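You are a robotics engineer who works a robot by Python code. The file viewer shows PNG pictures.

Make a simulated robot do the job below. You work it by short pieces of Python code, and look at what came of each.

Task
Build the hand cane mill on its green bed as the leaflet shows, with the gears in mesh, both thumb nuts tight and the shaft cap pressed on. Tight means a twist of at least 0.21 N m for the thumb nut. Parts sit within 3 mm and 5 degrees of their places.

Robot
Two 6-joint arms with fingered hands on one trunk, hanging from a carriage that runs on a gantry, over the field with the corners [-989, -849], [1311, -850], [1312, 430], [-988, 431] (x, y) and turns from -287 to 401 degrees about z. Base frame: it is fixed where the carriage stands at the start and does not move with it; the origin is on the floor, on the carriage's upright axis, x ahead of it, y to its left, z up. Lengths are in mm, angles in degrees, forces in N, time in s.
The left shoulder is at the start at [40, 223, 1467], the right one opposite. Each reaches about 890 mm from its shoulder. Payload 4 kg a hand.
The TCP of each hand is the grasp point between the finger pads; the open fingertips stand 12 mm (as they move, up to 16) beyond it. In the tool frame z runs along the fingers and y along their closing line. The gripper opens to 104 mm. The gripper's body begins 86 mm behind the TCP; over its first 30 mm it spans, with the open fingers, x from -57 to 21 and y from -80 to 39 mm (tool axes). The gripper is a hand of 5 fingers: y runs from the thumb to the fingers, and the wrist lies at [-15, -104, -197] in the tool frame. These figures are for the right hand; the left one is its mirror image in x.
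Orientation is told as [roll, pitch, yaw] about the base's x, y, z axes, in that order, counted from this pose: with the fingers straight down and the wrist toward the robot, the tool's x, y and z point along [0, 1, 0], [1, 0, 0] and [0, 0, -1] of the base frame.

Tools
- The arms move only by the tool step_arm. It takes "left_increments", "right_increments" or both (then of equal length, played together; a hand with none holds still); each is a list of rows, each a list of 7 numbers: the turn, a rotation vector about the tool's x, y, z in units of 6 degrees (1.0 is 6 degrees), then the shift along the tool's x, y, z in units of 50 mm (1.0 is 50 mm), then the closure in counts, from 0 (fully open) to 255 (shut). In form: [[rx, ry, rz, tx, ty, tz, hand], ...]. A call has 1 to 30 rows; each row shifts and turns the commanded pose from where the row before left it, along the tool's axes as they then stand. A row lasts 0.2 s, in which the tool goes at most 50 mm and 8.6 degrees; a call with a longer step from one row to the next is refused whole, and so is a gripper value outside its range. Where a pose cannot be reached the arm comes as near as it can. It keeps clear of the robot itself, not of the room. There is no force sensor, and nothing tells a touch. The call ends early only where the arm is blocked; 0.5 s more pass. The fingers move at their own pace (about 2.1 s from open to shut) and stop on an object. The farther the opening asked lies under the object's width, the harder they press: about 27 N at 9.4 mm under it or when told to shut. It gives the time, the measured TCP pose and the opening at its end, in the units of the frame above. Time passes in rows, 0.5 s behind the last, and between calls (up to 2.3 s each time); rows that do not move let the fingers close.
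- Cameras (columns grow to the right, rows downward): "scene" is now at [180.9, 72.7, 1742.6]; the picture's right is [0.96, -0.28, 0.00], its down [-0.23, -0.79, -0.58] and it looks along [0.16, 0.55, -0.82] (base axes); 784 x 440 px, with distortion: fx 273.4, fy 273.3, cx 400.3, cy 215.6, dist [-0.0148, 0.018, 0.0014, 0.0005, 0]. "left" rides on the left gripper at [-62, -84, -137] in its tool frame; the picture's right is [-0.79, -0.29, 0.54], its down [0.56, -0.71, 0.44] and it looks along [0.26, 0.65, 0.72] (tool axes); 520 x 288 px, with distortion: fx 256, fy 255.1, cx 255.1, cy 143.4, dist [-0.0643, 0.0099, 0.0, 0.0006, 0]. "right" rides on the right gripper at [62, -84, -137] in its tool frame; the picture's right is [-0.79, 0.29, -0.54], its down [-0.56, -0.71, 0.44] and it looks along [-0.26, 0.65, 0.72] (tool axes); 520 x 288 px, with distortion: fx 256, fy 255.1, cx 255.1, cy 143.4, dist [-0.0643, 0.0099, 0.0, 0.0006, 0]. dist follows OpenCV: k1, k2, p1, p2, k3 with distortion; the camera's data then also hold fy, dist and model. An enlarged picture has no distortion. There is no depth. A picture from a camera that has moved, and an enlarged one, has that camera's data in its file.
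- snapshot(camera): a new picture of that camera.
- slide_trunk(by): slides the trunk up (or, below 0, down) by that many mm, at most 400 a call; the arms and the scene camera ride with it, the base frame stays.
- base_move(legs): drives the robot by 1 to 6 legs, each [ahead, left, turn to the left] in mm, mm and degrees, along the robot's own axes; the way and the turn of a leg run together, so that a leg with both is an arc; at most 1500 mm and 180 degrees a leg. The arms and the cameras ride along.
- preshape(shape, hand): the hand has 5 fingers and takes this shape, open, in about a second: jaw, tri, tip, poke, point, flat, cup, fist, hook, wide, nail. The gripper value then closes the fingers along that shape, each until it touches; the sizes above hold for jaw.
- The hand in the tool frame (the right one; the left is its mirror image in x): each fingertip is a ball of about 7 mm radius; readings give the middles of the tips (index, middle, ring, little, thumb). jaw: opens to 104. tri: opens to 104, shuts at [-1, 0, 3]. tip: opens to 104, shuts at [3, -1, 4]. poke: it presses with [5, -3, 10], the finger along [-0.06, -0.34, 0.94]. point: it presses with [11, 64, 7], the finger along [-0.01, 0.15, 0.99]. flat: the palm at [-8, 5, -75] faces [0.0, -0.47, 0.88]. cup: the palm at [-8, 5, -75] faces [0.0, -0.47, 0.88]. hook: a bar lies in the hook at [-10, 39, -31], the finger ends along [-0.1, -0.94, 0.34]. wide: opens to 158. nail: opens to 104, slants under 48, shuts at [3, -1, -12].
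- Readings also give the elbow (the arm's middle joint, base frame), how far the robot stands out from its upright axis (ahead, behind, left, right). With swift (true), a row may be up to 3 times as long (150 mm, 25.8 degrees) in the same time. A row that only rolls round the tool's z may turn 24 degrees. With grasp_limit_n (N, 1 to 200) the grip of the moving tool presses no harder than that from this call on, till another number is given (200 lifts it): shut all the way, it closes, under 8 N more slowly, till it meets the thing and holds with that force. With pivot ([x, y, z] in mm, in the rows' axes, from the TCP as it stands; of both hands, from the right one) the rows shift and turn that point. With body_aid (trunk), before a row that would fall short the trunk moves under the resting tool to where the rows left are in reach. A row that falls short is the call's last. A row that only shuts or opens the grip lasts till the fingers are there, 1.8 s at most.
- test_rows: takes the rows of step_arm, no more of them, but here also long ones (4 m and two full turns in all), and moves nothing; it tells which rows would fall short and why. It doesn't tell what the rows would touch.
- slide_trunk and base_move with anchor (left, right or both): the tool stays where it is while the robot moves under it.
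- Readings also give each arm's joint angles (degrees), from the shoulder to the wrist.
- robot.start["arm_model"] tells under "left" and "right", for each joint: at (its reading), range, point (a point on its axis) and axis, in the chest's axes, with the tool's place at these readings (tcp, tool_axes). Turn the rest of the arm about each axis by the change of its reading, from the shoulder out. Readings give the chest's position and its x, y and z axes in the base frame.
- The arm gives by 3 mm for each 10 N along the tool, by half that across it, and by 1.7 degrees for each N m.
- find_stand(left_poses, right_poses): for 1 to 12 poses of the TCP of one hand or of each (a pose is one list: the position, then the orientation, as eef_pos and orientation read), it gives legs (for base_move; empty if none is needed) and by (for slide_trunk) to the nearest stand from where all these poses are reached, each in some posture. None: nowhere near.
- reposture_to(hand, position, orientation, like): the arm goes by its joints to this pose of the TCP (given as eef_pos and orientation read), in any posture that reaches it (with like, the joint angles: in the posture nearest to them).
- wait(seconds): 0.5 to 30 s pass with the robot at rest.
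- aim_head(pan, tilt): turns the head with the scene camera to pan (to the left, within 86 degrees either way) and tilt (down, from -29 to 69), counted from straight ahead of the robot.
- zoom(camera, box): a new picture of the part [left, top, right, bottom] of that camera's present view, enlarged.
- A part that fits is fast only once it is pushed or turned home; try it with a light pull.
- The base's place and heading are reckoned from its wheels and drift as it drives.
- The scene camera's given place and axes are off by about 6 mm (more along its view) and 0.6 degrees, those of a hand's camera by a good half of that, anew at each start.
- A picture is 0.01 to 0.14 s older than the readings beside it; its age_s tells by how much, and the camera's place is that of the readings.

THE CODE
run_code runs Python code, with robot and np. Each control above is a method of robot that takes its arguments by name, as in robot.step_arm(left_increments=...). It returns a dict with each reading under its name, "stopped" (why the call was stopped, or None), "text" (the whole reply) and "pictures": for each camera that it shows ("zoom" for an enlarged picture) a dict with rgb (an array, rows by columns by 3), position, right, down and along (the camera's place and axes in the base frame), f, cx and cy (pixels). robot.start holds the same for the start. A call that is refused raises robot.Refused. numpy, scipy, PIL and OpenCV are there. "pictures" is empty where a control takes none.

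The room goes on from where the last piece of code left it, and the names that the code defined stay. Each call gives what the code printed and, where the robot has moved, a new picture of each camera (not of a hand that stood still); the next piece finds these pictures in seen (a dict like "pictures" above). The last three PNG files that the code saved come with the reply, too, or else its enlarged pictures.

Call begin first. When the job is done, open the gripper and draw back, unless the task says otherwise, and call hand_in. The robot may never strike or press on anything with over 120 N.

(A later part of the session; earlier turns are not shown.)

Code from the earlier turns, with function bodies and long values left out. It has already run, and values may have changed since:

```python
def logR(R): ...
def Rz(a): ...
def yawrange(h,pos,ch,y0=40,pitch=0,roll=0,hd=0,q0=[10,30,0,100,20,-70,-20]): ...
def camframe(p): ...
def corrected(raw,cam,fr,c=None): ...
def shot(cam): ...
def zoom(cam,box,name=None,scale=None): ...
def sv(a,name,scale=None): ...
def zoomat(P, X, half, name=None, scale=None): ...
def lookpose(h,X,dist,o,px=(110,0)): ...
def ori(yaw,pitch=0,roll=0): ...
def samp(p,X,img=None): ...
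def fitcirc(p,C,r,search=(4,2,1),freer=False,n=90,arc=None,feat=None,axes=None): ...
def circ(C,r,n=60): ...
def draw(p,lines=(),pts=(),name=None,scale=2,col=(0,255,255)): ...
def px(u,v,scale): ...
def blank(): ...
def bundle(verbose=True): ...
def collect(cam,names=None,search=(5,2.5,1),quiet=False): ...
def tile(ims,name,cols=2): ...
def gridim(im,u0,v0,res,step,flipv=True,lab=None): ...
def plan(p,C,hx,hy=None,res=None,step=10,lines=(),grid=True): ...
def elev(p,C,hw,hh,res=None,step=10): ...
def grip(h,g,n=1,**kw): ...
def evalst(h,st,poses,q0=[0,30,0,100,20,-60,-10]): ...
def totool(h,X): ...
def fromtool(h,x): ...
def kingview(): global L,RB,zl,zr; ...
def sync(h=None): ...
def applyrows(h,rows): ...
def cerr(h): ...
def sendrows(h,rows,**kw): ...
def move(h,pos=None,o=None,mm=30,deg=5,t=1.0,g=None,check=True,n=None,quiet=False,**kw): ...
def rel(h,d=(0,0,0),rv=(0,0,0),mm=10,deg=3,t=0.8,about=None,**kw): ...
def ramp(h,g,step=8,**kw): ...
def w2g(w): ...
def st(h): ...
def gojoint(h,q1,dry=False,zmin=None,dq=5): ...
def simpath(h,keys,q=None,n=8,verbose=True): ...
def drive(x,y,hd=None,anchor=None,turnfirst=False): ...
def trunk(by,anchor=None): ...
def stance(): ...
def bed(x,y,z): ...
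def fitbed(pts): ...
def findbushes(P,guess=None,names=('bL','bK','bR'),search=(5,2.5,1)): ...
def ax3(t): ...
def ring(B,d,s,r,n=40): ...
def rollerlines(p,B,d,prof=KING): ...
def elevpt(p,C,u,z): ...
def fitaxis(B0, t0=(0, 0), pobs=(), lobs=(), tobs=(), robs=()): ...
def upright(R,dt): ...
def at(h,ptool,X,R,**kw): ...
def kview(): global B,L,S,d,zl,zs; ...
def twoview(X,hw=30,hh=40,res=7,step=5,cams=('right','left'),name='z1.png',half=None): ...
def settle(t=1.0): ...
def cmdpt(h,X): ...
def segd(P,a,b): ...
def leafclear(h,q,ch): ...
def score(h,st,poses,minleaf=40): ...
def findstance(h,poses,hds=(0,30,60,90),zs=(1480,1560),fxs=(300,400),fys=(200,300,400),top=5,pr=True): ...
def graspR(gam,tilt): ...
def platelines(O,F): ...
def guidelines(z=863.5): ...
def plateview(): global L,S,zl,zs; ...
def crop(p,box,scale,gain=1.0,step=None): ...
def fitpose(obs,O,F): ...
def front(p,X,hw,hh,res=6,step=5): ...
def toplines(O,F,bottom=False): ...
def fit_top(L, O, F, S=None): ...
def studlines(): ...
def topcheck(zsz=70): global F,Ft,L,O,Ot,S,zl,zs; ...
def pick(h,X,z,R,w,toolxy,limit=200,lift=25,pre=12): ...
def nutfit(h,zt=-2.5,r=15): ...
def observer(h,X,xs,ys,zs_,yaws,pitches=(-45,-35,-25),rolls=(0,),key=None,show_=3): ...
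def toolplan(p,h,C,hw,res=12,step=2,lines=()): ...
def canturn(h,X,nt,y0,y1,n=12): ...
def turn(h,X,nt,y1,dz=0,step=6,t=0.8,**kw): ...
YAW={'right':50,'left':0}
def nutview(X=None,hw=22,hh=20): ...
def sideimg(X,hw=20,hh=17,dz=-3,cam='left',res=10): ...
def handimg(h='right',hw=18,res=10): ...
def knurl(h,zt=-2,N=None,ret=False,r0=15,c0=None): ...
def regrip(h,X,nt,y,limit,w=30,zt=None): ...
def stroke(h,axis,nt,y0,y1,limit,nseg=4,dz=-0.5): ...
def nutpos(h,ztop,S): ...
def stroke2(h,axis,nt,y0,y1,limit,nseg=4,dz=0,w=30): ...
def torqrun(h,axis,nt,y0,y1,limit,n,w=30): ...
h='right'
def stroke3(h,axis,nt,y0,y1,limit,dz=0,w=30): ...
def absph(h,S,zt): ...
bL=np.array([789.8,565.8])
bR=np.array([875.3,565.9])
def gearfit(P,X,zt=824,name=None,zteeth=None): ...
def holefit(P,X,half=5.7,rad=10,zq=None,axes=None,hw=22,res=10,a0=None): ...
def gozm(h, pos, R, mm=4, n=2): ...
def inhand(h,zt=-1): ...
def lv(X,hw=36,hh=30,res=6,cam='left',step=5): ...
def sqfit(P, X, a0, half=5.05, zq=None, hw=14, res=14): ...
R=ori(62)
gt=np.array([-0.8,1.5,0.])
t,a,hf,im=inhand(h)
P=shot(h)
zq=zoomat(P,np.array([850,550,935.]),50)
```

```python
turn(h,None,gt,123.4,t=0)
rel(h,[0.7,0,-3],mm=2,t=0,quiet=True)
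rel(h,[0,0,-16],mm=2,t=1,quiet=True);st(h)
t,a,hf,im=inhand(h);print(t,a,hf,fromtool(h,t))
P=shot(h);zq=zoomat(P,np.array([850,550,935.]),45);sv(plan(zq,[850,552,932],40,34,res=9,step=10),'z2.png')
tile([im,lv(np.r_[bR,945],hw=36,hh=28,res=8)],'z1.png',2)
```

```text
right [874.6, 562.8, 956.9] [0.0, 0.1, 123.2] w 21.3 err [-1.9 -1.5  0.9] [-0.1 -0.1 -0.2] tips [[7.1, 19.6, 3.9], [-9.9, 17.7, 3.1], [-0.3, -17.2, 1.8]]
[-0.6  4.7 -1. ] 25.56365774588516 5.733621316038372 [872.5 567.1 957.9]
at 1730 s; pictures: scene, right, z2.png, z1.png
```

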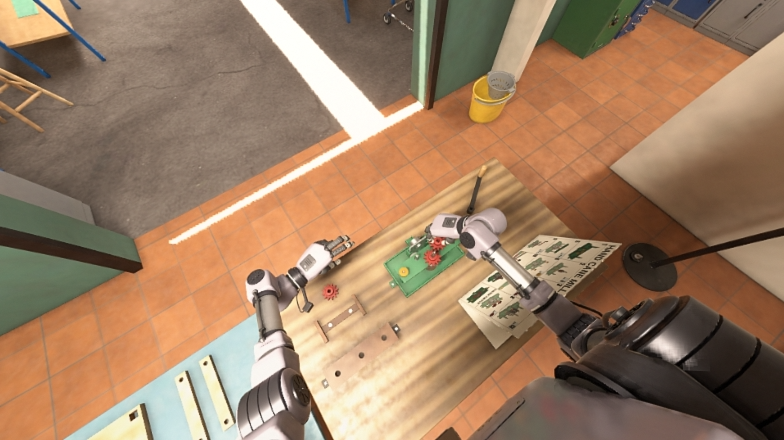

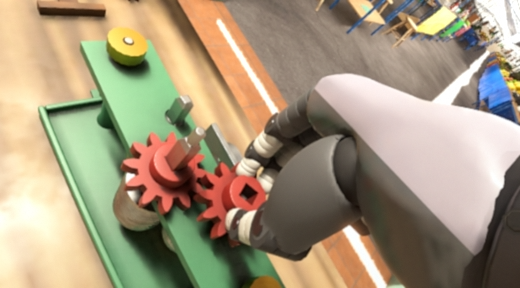

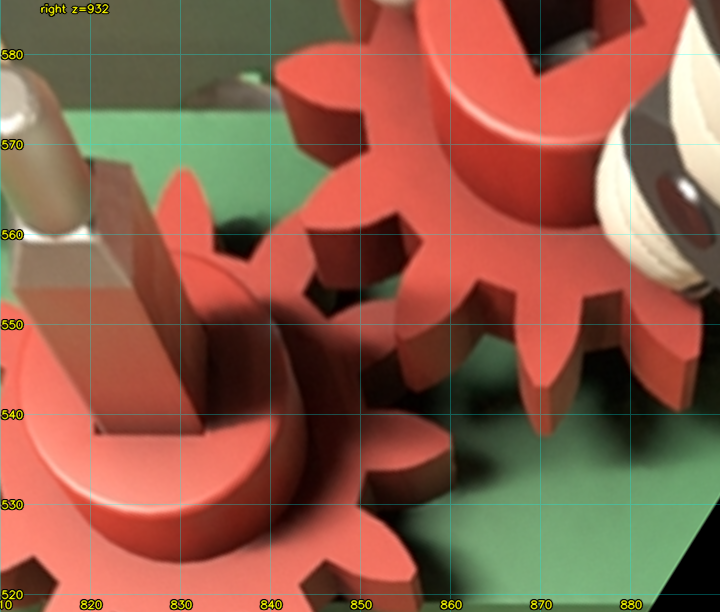

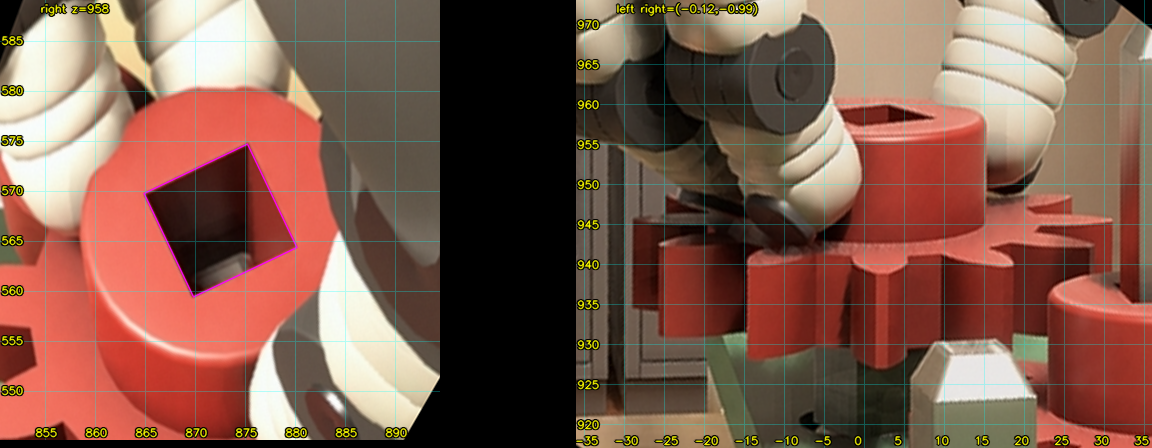

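```python
ims=[]
for dz in (-7,-6,-3):
    rel(h,[0,0,dz],mm=1.5,t=.8,quiet=True);st(h);ims.append(lv(np.r_[bR,940],hw=36,hh=24,res=6))
    if cerr(h)[0][2]>4: break
P=shot(h);zq=zoomat(P,np.array([850,550,935.]),45);ims.append(plan(zq,[850,552,931],36,24,res=6,step=10))
tile(ims,'z1.png',2)
```

```text
right [875.6, 563.8, 949.5] [0.0, 0.1, 123.2] w 21.6 err [-0.9 -0.5  0.5] [-0.1 -0.1 -0.2] tips [[7.1, 19.6, 3.9], [-9.9, 17.7, 3.1], [-0.3, -17.2, 1.8]]
right [875.3, 563.3, 944.7] [0.1, 0.2, 123.2] w 21.4 err [-1.2 -1.   1.7] [-0.2 -0.  -0.2] tips [[6.9, 18.5, 4.5], [-9.9, 17.1, 5.1], [-1.7, -17.0, 2.4]]
right [876.0, 563.4, 943.9] [0.0, 0.1, 123.3] w 21.2 err [-0.5 -0.9  3.9] [-0.1 -0.1 -0.1] tips [[6.9, 18.5, 4.5], [-9.2, 16.5, 3.0], [0.4, -17.9, 2.3]]
at 1736 s; pictures: scene, right, z1.png
```

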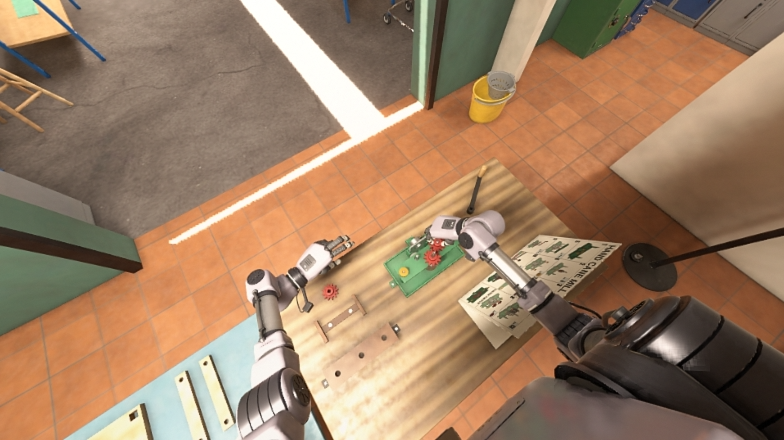

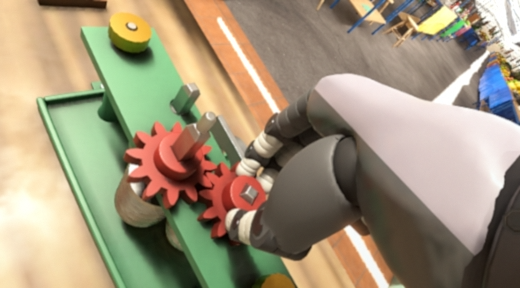

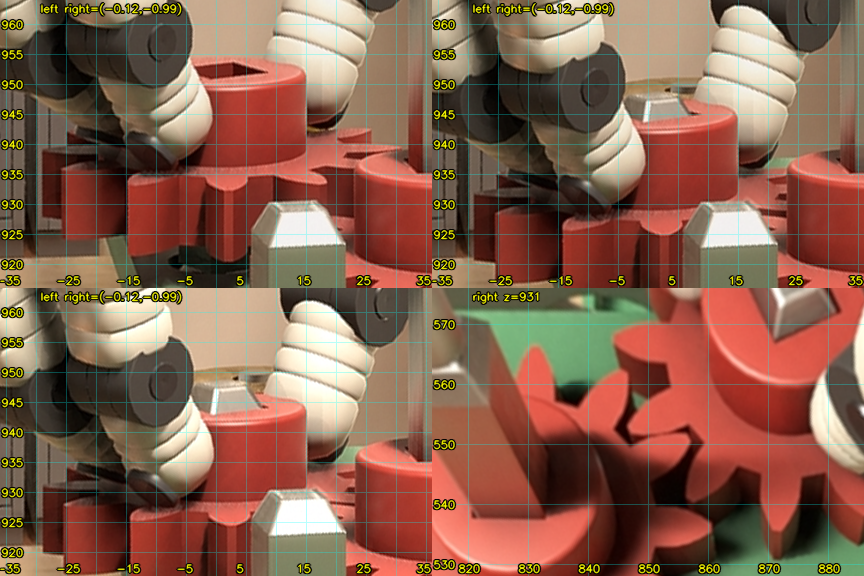

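```python
rel(h,[0,0,2],mm=2,t=0,quiet=True);ramp(h,w2g(42),10);settle(.4)
rel(h,[0,0,95],mm=8,t=.3,quiet=True)
move(h,[870,630,1040],ori(95),mm=15,t=1.0,quiet=True)
P=shot(h);zq=zoomat(P,np.array([832,552,935.]),50);sv(plan(zq,[840,552,931],70,48,res=7,step=10),'z2.png')
Ps=shot('scene');zs_=zoomat(Ps,np.array([490,660,820.]),60);sv(plan(zs_,[490,660,824],50,res=5),'z1.png')
```

```text
Traceback (most recent call last):
  File "code176", line 4, in <module>
    P=shot(h);zq=zoomat(P,np.array([832,552,935.]),50);sv(plan(zq,[840,552,931],70,48,res=7,step=10),'z2.png')
                                                          ~~~~^^^^^^^^^^^^^^^^^^^^^^^^^^^^^^^^^^^^^^
  File "code32", line 16, in plan
    O=C+[-hx,hy,0];im,m=warp(p,O,np.array([1.,0,0]),np.array([0,-1.,0]),2*hx,2*hy,res)
                        ~~~~^^^^^^^^^^^^^^^^^^^^^^^^^^^^^^^^^^^^^^^^^^^^^^^^^^^^^^^^^^
  File "code15", line 8, in warp
    uv=proj(p,X).astype(np.float32).reshape(*uu.shape,2)
       ~~~~^^^^^
  File "code2", line 25, in proj
    X=np.atleast_2d(np.array(X,float))-np.array(p['position'])
                                                ~^^^^^^^^^^^^
TypeError: 'NoneType' object is not subscriptable
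at 1746 s; pictures: scene, right
```

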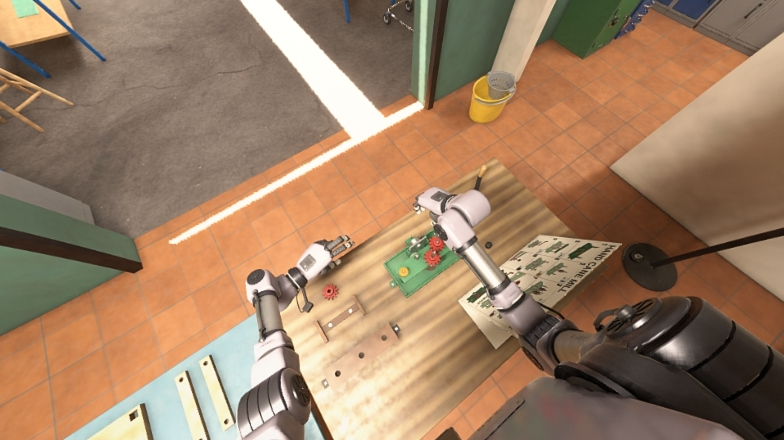

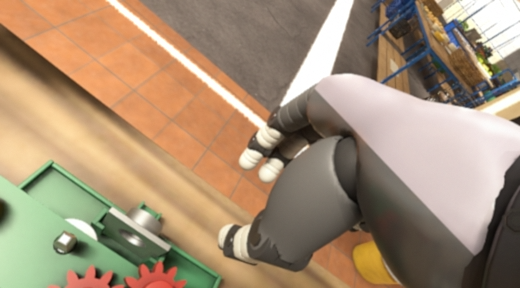

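```python
move(h,[880,570,1040],ori(105),mm=15,t=1.0,quiet=True)
P=shot(h);zq=zoomat(P,np.array([838,552,935.]),55);sv(plan(zq,[840,552,931],70,48,res=7,step=10),'z2.png')
Ps=shot('scene');zs_=zoomat(Ps,np.array([490,660,820.]),60);sv(plan(zs_,[490,660,824],50,res=5),'z1.png')
```

```text
at 1749 s; pictures: scene, right, z2.png, z1.png
```

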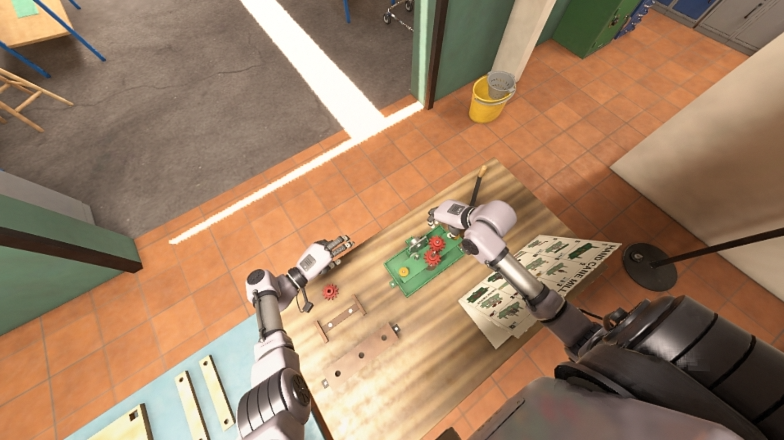

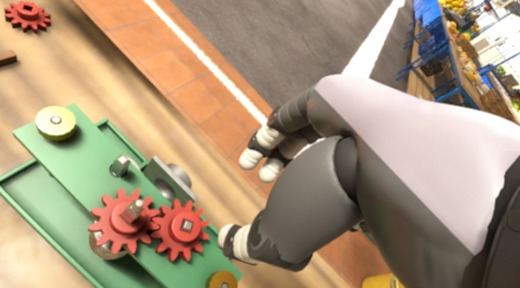

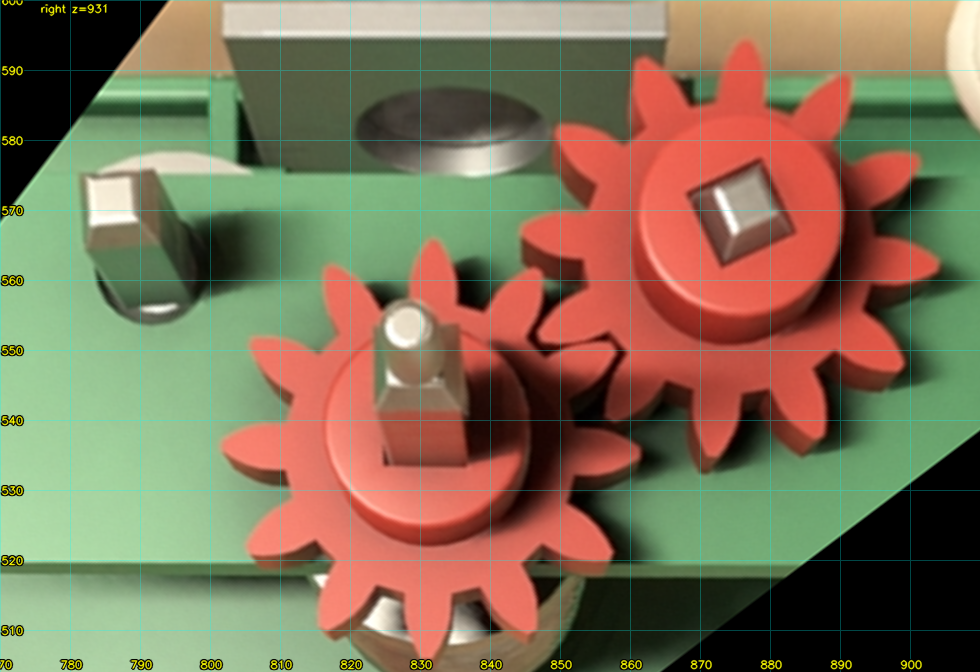

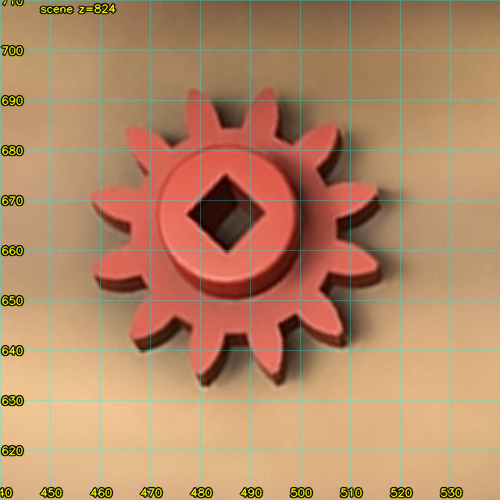

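```python
sync();rel('left',[-60,0,50],mm=15,quiet=True)
drive(210,260)
G3=np.array([485.2,667.4,824.])
move(h,[485.2,667.4,1000],ori(140.3),mm=15,t=.3,quiet=True)
move(h,[485.2,667.4,850],ori(140.3),mm=15,t=1.0,quiet=True);st(h)
C3,a3,hf,im=holefit(shot(h),G3);print(C3,a3,hf,totool(h,C3))
tile([im,lv(np.array([485.2,667.4,835.]),hw=40,hh=35)],'z1.png',2)
```

```text
base [208.3, 256.5, 89.9] chest [204.5, 258.1, 1540.8]
right [485.7, 666.0, 851.3] [-0.1, 0.0, 140.3] w 40.2 err [ 0.5 -1.4  1.3] [ 0.1 -0.1 -0. ] tips [[8.4, 27.8, 4.5], [-9.8, 27.8, 4.6], [-1.0, -28.6, 3.2]]
[486.1 668.2 824. ] 46.063367570063946 5.68219730992873 [-1.9  1.1 27.3]
at 1762 s; pictures: scene, right, left, z1.png
```

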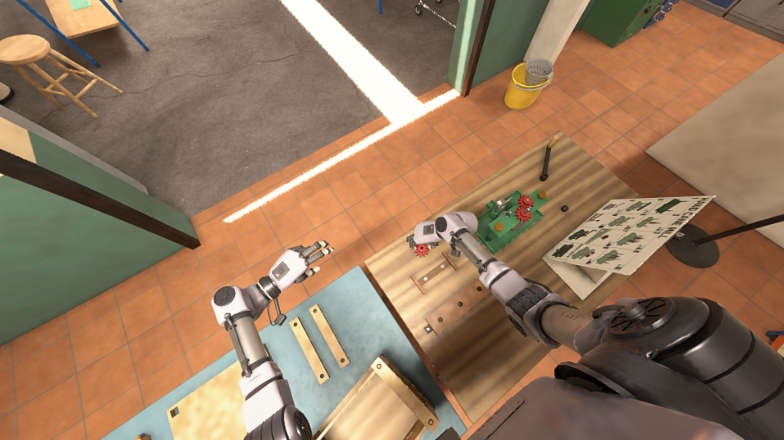

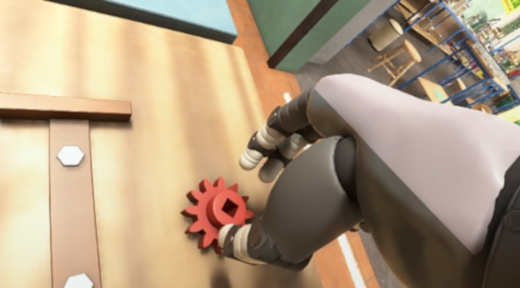

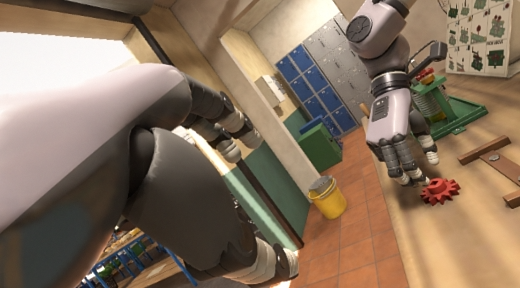

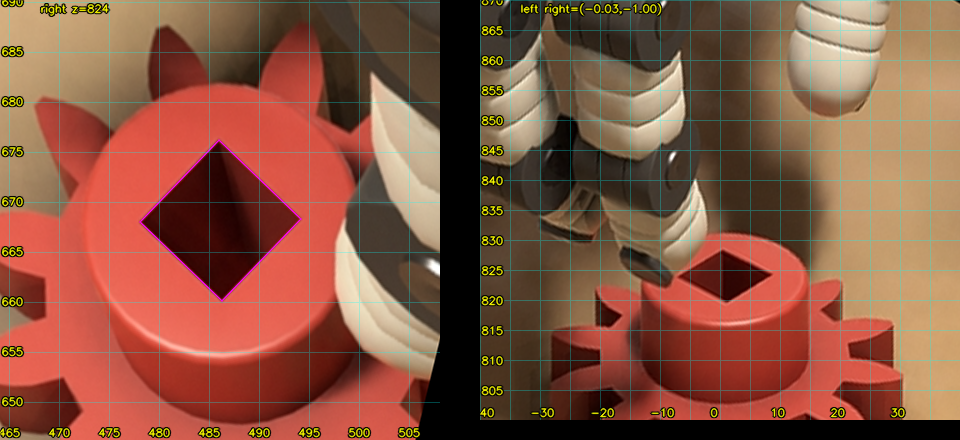

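```python
R=ori(140.3);rel(h,R@np.array([-1.6,-0.6,0])+[0,0,-25.5],mm=4,t=.8,quiet=True);st(h)
C3,a3,hf,im=holefit(shot(h),C3);print(C3,a3,hf,totool(h,C3))
tile([im,lv(np.array([485.5,667.4,822.]),hw=40,hh=25,res=8)],'z1.png',2)
```

```text
right [487.3, 667.1, 827.1] [-0.1, 0.0, 140.3] w 40.2 err [ 0.6 -1.1  2.6] [ 0.1 -0.1 -0. ] tips [[8.4, 27.8, 4.5], [-9.8, 27.8, 4.6], [-1.0, -28.6, 3.2]]
[486.1 669.8 824. ] 45.887306265439804 5.751741075775019 [-1.3  2.6  3.1]
at 1765 s; pictures: scene, right, z1.png
```

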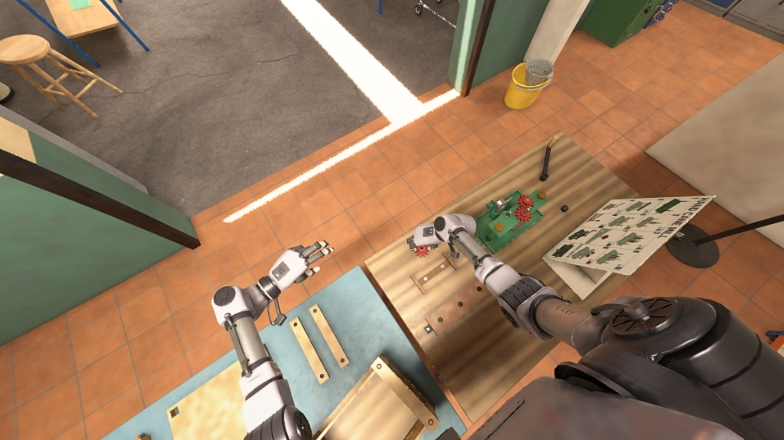

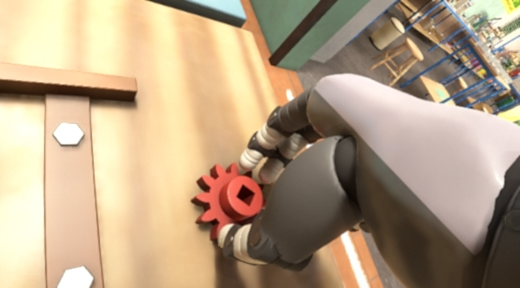

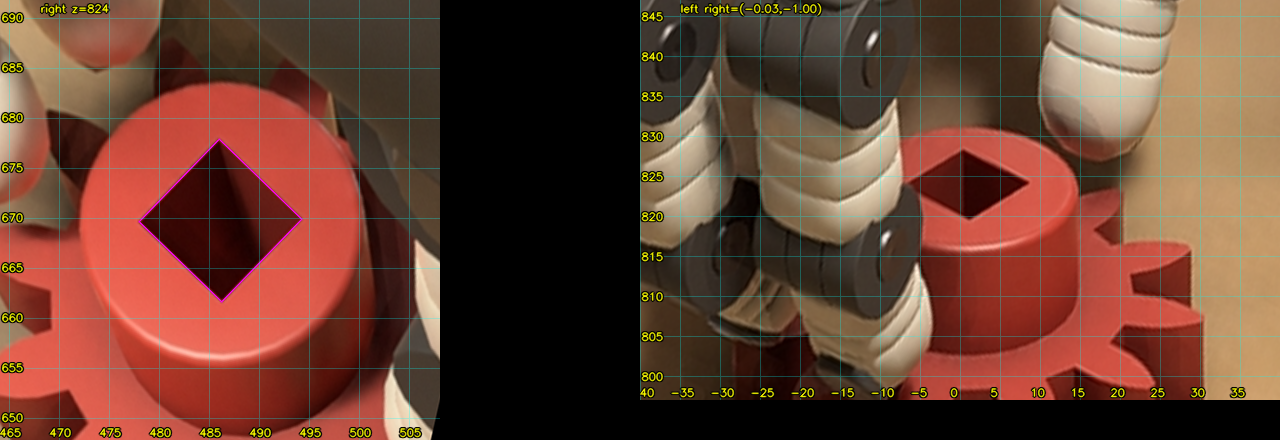

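```python
rel(h,R@np.array([-0.5,0,0])+[0,0,-3.5],mm=2,quiet=True)
ramp(h,w2g(27.5+5),10);ramp(h,w2g(27.5-6),4,grasp_limit_n=12);grip(h,255,4,grasp_limit_n=12);settle(.5);st(h)
rel(h,[0,0,25],mm=4,quiet=True);st(h)
t,a,hf,im=inhand(h);print(t,a,hf)
tile([im,lv(np.array([485.5,667.4,845.]),hw=36,hh=25,res=8)],'z1.png',2)
for s in [(500,195,90,1540),(540,195,90,1540),(560,230,90,1540),(500,230,90,1540)]:
    print(s,[round(score('right',s,[(np.r_[bL,1040],ori(y)),(np.r_[bL,940],ori(y))])[0]) for y in (180,190,200)])
```

```text
right [488.2, 667.5, 822.2] [-0.1, 0.0, 140.3] w 25.6 err [ 1.2 -1.1  1.2] [ 0.1 -0.1 -0. ] tips [[7.4, 20.9, 3.8], [-9.7, 17.8, 2.4], [-0.2, -16.9, 1.7]]
right [488.7, 667.6, 847.3] [-0.1, 0.0, 140.3] w 22.3 err [ 1.7 -1.   1.3] [ 0.1 -0.1 -0. ] tips [[6.7, 19.1, 4.5], [-9.4, 17.2, 3.1], [-0.2, -16.9, 1.7]]
[-1.2  4.6 -1. ] 46.765088994610934 5.731454899485096
(500, 195, 90, 1540) [18, 11, 3]
(540, 195, 90, 1540) [15, 8, 1]
(560, 230, 90, 1540) [15, 8, 0]
(500, 230, 90, 1540) [22, 14, 6]
at 1774 s; pictures: scene, right, z1.png
```

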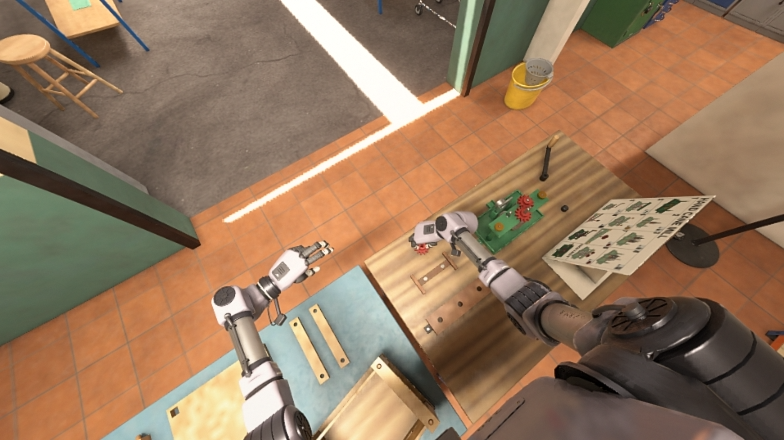

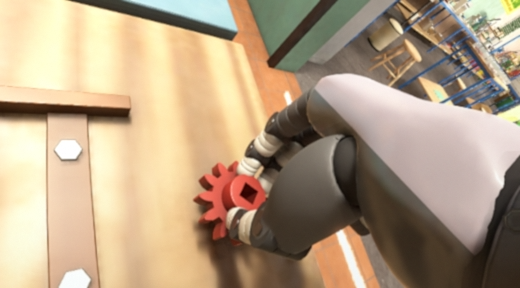

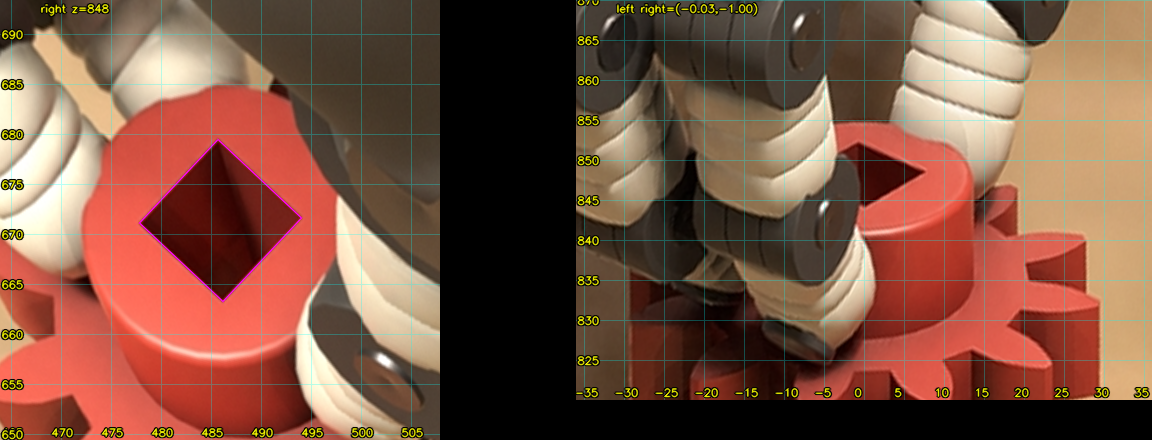

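```python
move(h,[490,620,1040],ori(150),mm=15,t=.3,quiet=True)
drive(490,230)
move('left',[525,715,985],ori(10,-45),mm=15,t=.3,quiet=True)
gt=np.array([-1,2.,0.]);YAW[h]=189.2
at(h,gt,np.r_[bL,1040],ori(189.2),mm=10,t=0,quiet=True)
at(h,gt,np.r_[bL,1020],ori(189.2),mm=10,t=1,quiet=True);st(h)
t,a,hf,im=inhand(h);print(t,a,hf,fromtool(h,t))
P=shot(h);zq=zoomat(P,np.array([812,550,935.]),50);sv(plan(zq,[812,552,931],50,38,res=9,step=10),'z2.png')
twoview(np.r_[bL,975],hw=36,hh=50,res=7,step=5)
```

```text
base [492.8, 228.7, 89.5] chest [490.0, 229.9, 1540.0]
right [791.0, 564.7, 1020.3] [-0.2, -0.1, -170.9] w 22.1 err [-0.9 -0.4  0.3] [ 0.2  0.1 -0.1] tips [[6.7, 19.1, 4.5], [-9.6, 17.4, 4.1], [-0.5, -17.5, 2.6]]
[ 0.3  3.6 -1. ] 4.8413093648363414 5.649396354099377 [ 787.5  563.9 1021.3]
at 1789 s; pictures: scene, right, left, z2.png, z1.png
```

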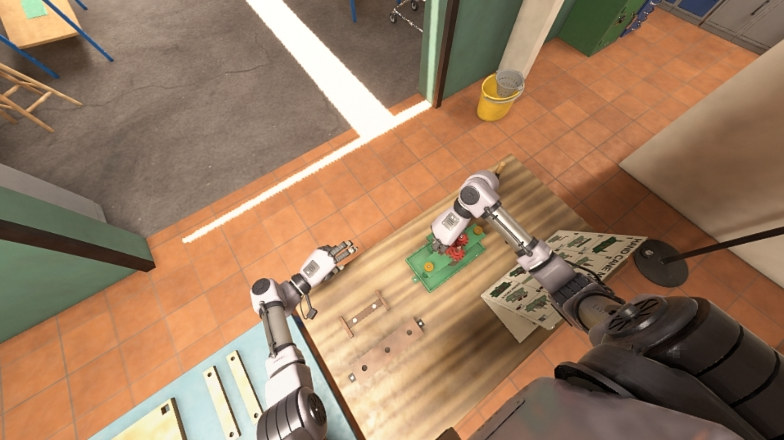

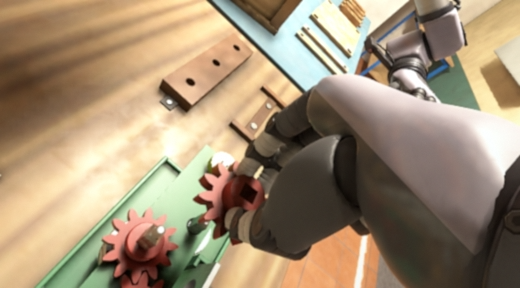

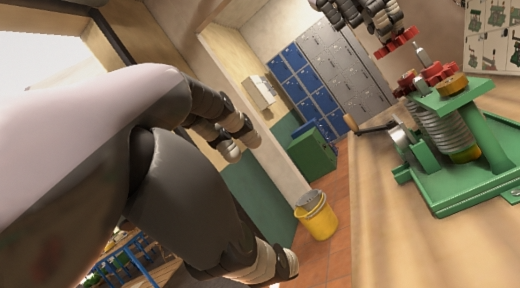

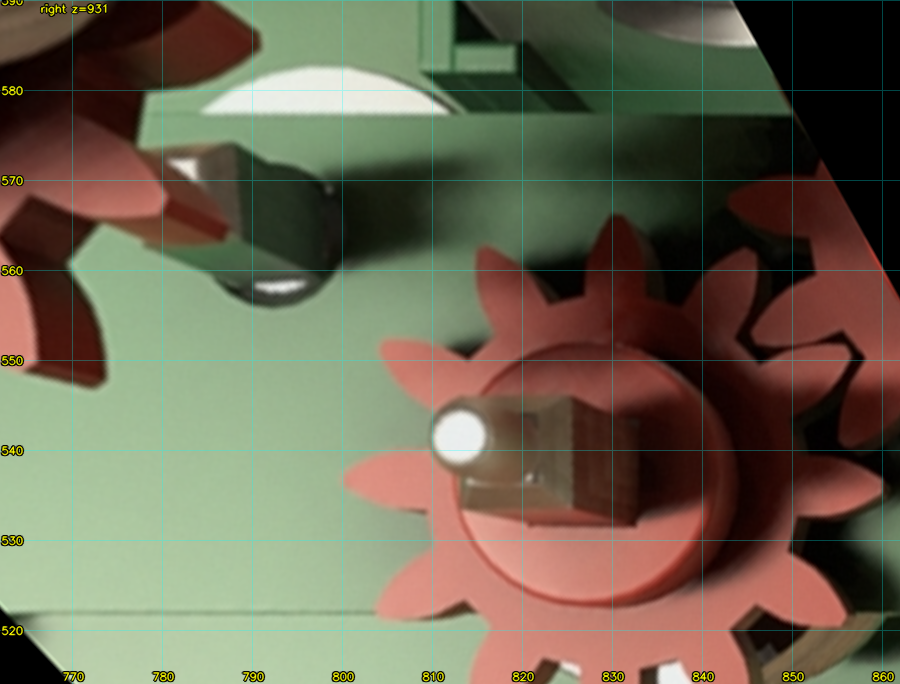

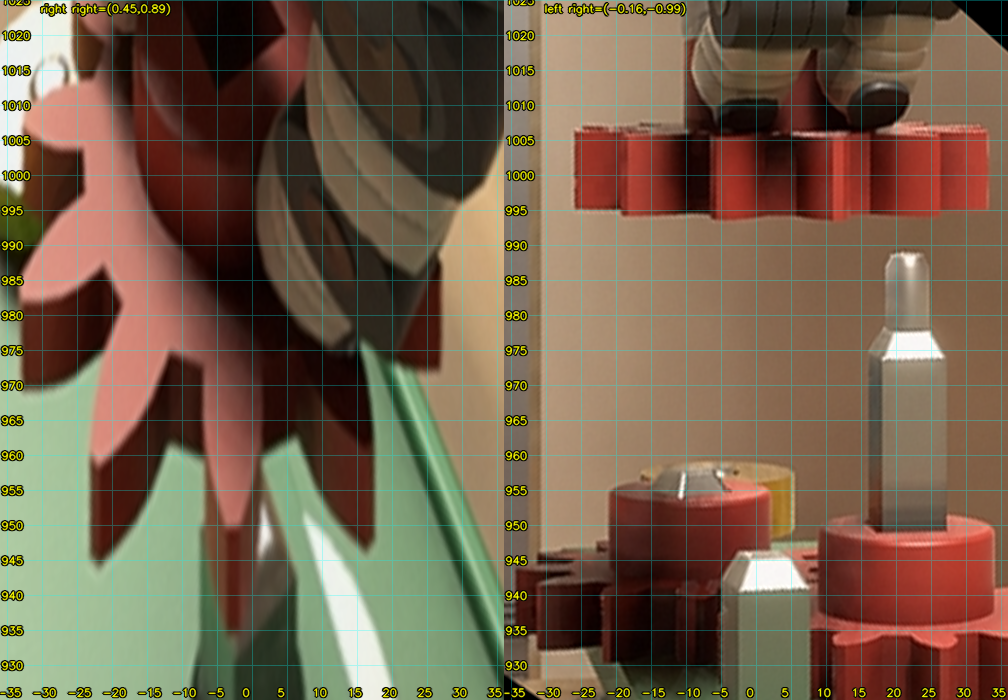

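```python
turn(h,None,gt,189.8,t=0)
rel(h,[0.4,2.35,0],mm=6,t=0,quiet=True)
rel(h,[0,0,-45],mm=5,t=1,quiet=True);st(h)
t,a,hf,im=inhand(h);print(t,a,hf,fromtool(h,t))
P=shot(h);zq=zoomat(P,np.array([812,550,935.]),50);sv(plan(zq,[812,552,931],50,38,res=7,step=10),'z2.png')
tile([im,lv(np.r_[bL,955],hw=36,hh=28,res=8)],'z1.png',2)
```

```text
right [790.8, 566.9, 975.2] [-0.1, -0.1, -170.4] w 22.1 err [-1.5 -0.6  0.2] [ 0.1  0.1 -0.2] tips [[6.7, 19.1, 4.5], [-9.6, 17.4, 4.1], [-0.5, -17.5, 2.6]]
[-1.5  3.1 -1. ] 5.610194050875762 5.673946848100119 [787.5 567.9 976.2]
at 1793 s; pictures: scene, right, z2.png, z1.png
```

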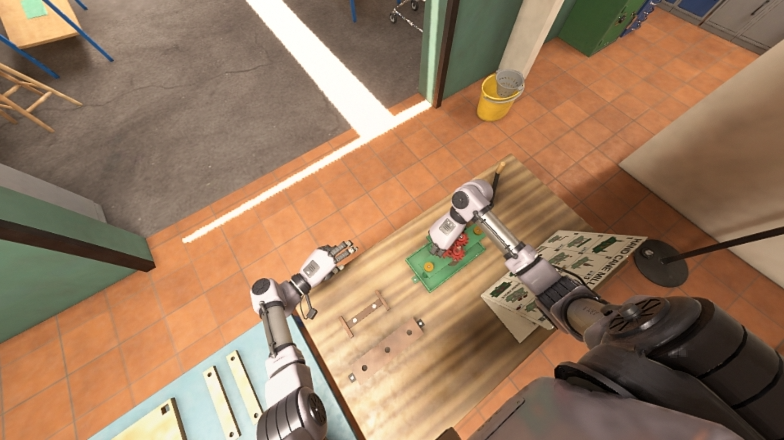

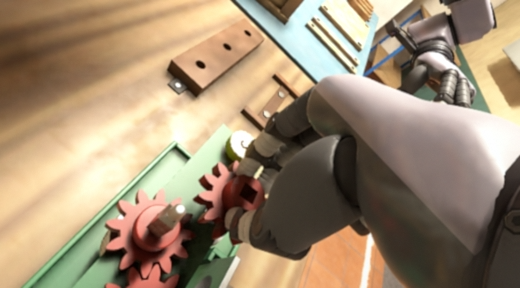

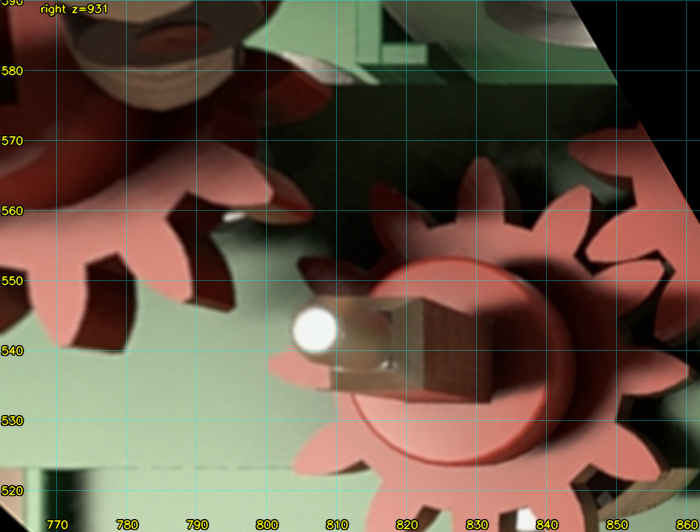

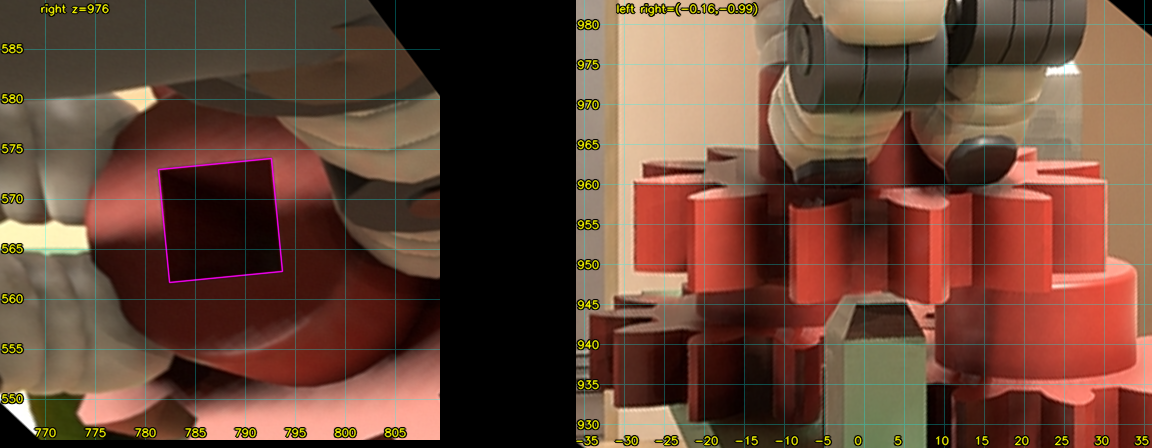

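```python
rel(h,[0.5,-0.7,0],mm=2,t=0.2,quiet=True)
rel(h,[0,0,-17],mm=2,t=1,quiet=True);st(h)
t,a,hf,im=inhand(h);print(t,a,hf,fromtool(h,t))
P=shot(h);zq=zoomat(P,np.array([810,550,935.]),45);sv(plan(zq,[812,552,932],40,34,res=9,step=10),'z2.png')
tile([im,lv(np.r_[bL,945],hw=36,hh=28,res=8)],'z1.png',2)
```

```text
right [792.1, 565.5, 959.1] [-0.1, -0.1, -170.4] w 22.1 err [-0.7 -1.3  1.1] [ 0.1  0.1 -0.2] tips [[6.7, 19.1, 4.5], [-9.6, 17.4, 4.1], [-0.5, -17.5, 2.6]]
[-2.2  2.5 -1. ] 5.715836159214398 5.65690561618713 [789.2 567.2 960.1]
at 1797 s; pictures: scene, right, z2.png, z1.png
```

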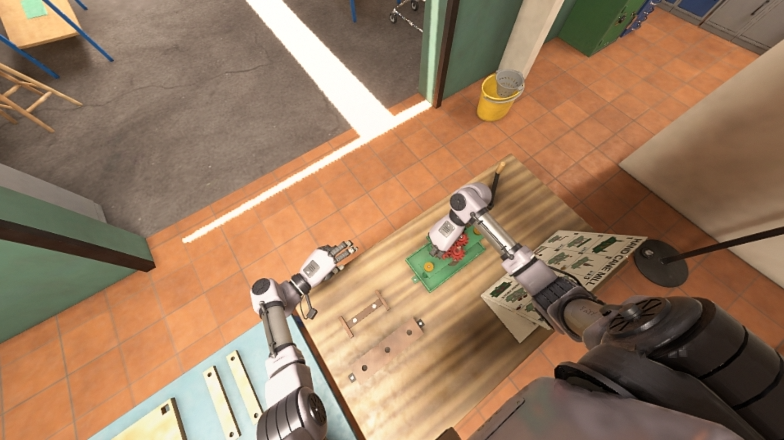

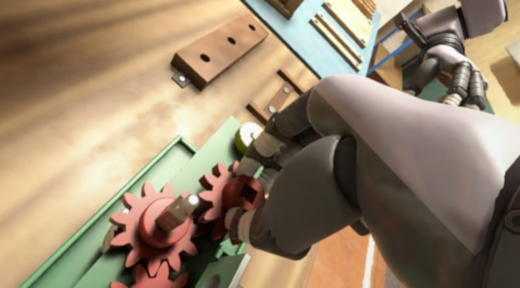

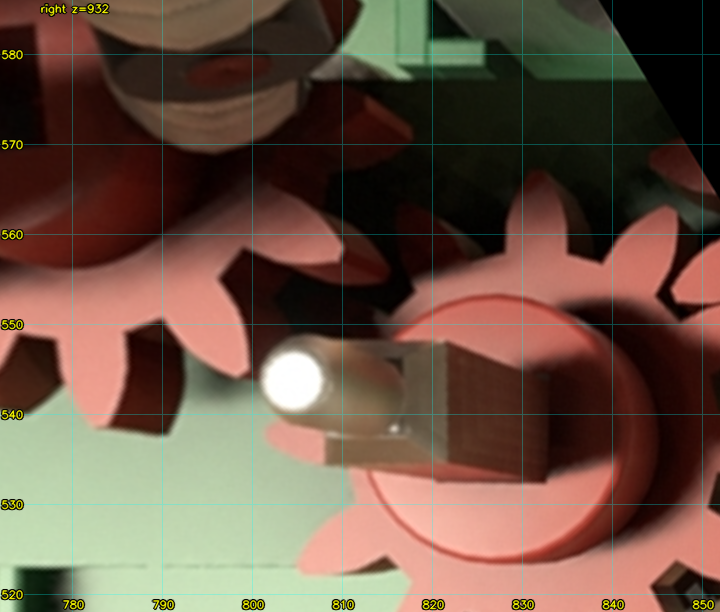

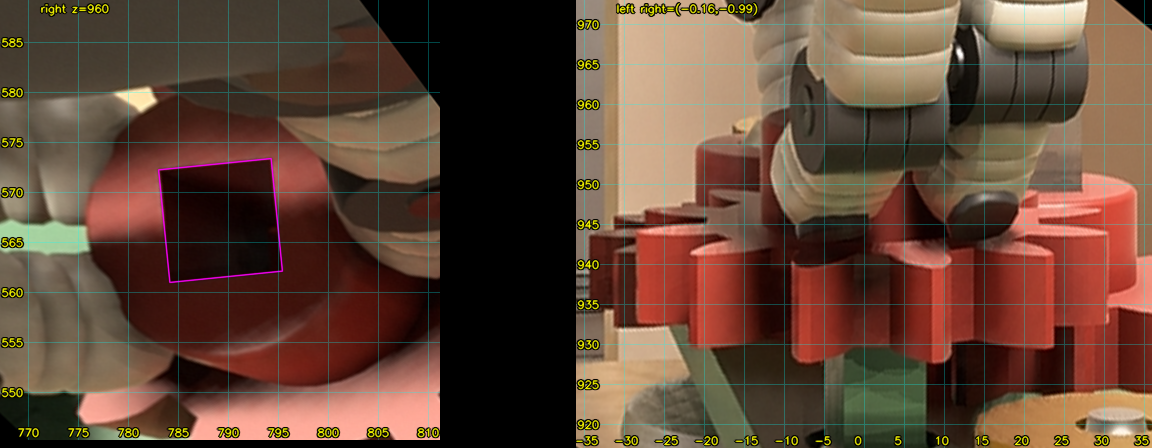

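```python
ims=[]
for dz in (-7,-6,-4):
    rel(h,[0,0,dz],mm=1.5,t=.8,quiet=True);st(h);ims.append(lv(np.r_[bL,935],hw=36,hh=24,res=6))
    if cerr(h)[0][2]>4: break
P=shot(h);zq=zoomat(P,np.array([810,550,935.]),45);ims.append(plan(zq,[812,552,931],36,24,res=6,step=10))
tile(ims,'z1.png',2)
```

```text
right [791.2, 564.8, 950.1] [-0.1, -0.2, -170.4] w 22.1 err [-1.6 -2.  -0.9] [ 0.1  0.2 -0.2] tips [[6.7, 19.1, 4.5], [-9.6, 17.4, 4.1], [-0.5, -17.5, 2.6]]
right [791.3, 566.4, 944.7] [-0.1, -0.2, -170.4] w 22.1 err [-1.5 -0.4 -0.3] [ 0.1  0.2 -0.2] tips [[6.7, 19.1, 4.5], [-9.6, 17.4, 4.1], [-0.5, -17.5, 2.6]]
right [792.4, 565.3, 942.8] [-0.1, -0.2, -170.4] w 21.3 err [-0.4 -1.5  1.8] [ 0.1  0.2 -0.2] tips [[6.7, 19.5, 4.4], [-9.6, 17.4, 4.1], [1.0, -15.1, 1.5]]
at 1803 s; pictures: scene, right, z1.png
```

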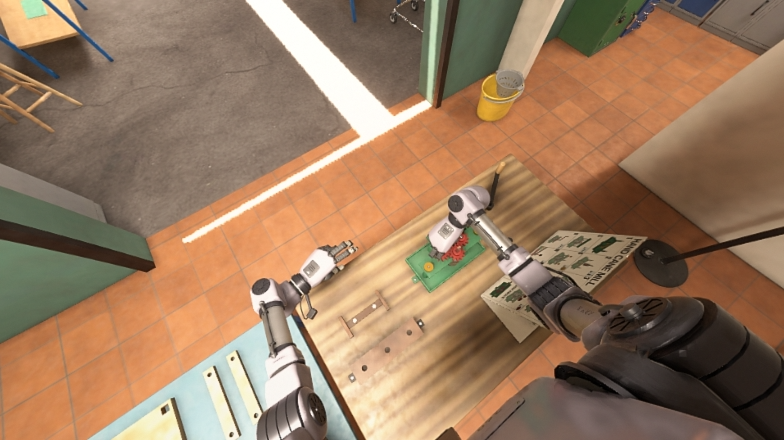

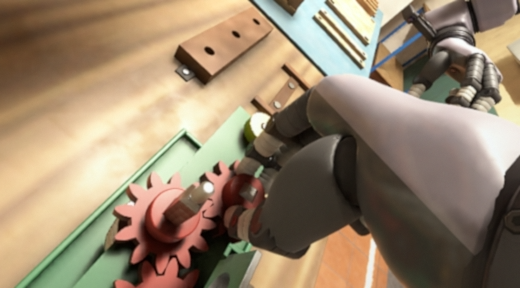

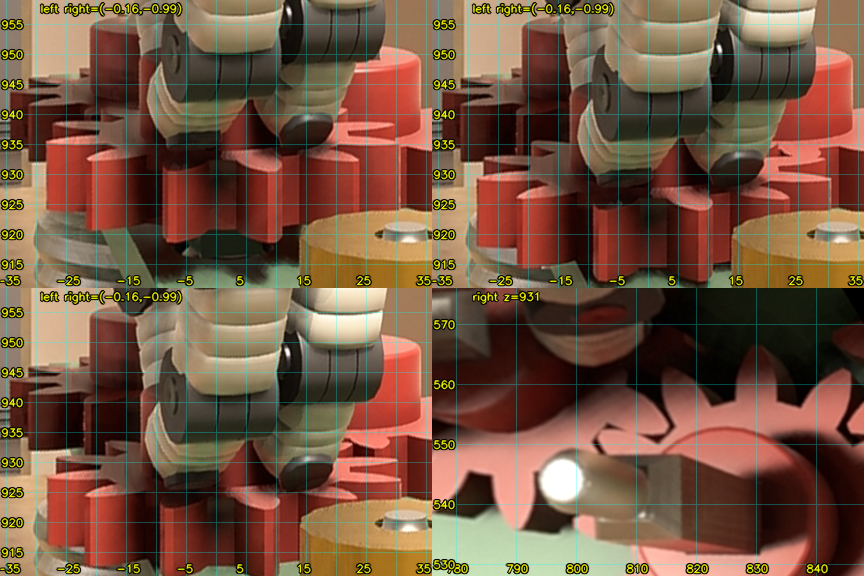

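```python
rel(h,[0,0,2],mm=2,t=0,quiet=True);ramp(h,w2g(39),10);settle(.4)
rel(h,[0,0,100],mm=8,t=.3,quiet=True)
move(h,[870,575,1045],ori(105),mm=15,t=1.0,quiet=True)
P=shot(h);zq=zoomat(P,np.array([832,552,935.]),60);sv(plan(zq,[832,552,931],78,50,res=7,step=10),'z2.png')
sv(lv(np.r_[810,550,940],hw=60,hh=50,res=7),'z1.png')
```

```text
at 1816 s; pictures: scene, right, z2.png, z1.png
```

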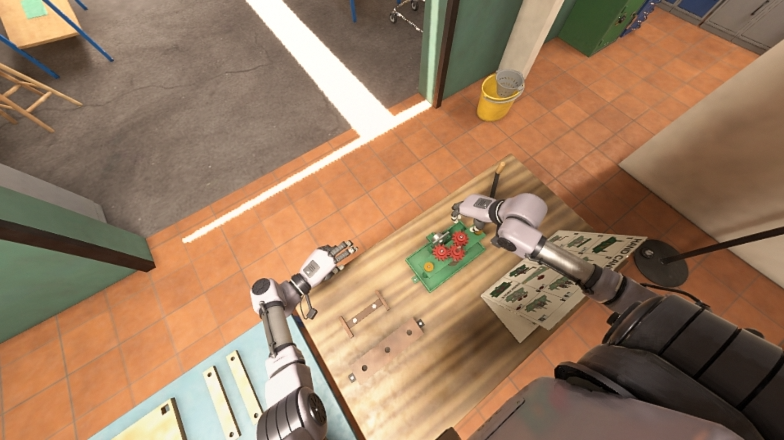

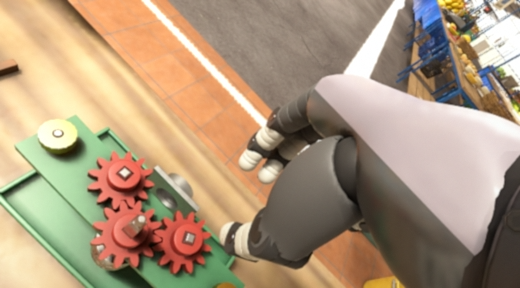

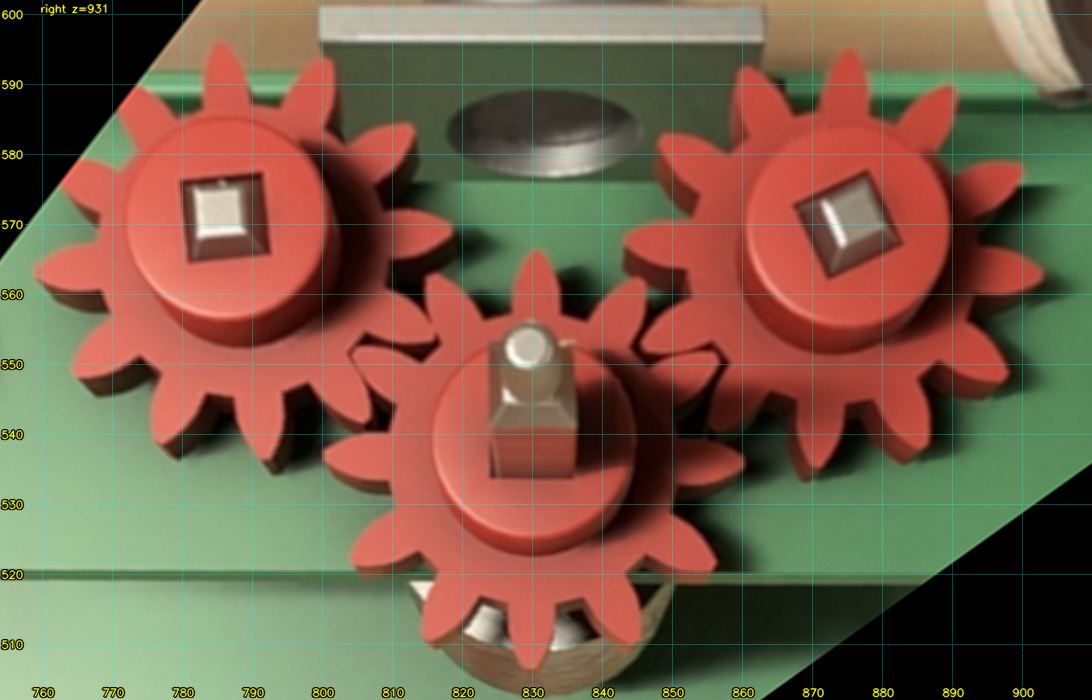

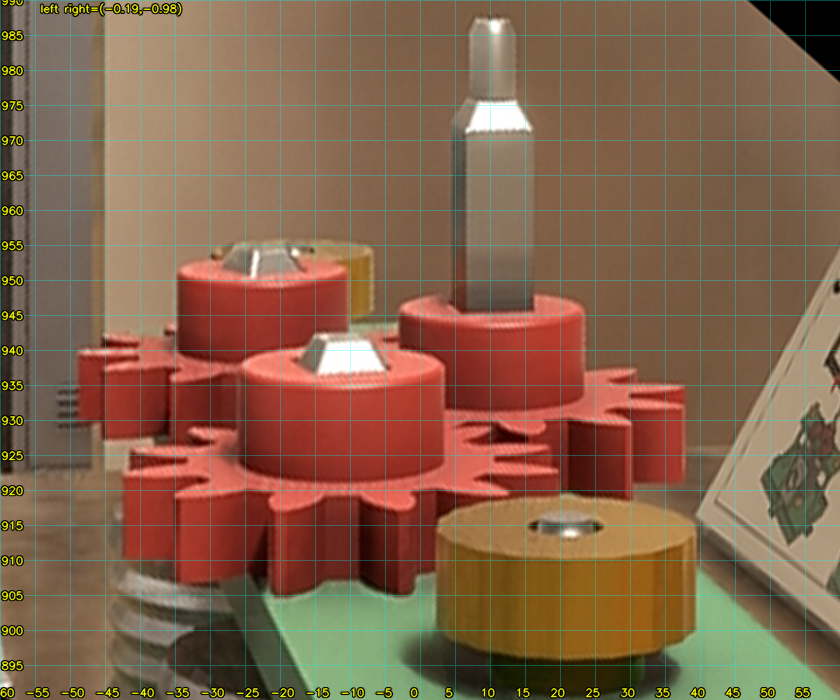

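```python
sync();rel('left',[-70,0,90],mm=15,quiet=True)
Ps=shot('scene');z=zoom('scene',[470,215,660,350]);sv(z['rgb'],'z1.png')
drive(830,220)
move(h,[1180,640,1000],ori(115),mm=20,t=1.0,quiet=True)
P=shot(h);Ps=shot('scene')
zq=zoomat(P,np.array([1150,620,820.]),100);sv(plan(zq if zq else P,[1170,630,825],120,90,res=4,step=20),'z2.png')
```

```text
base [823.2, 220.2, 89.3] chest [824.1, 221.3, 1539.3]
at 1825 s; pictures: scene, right, left, z1.png, z2.png
```

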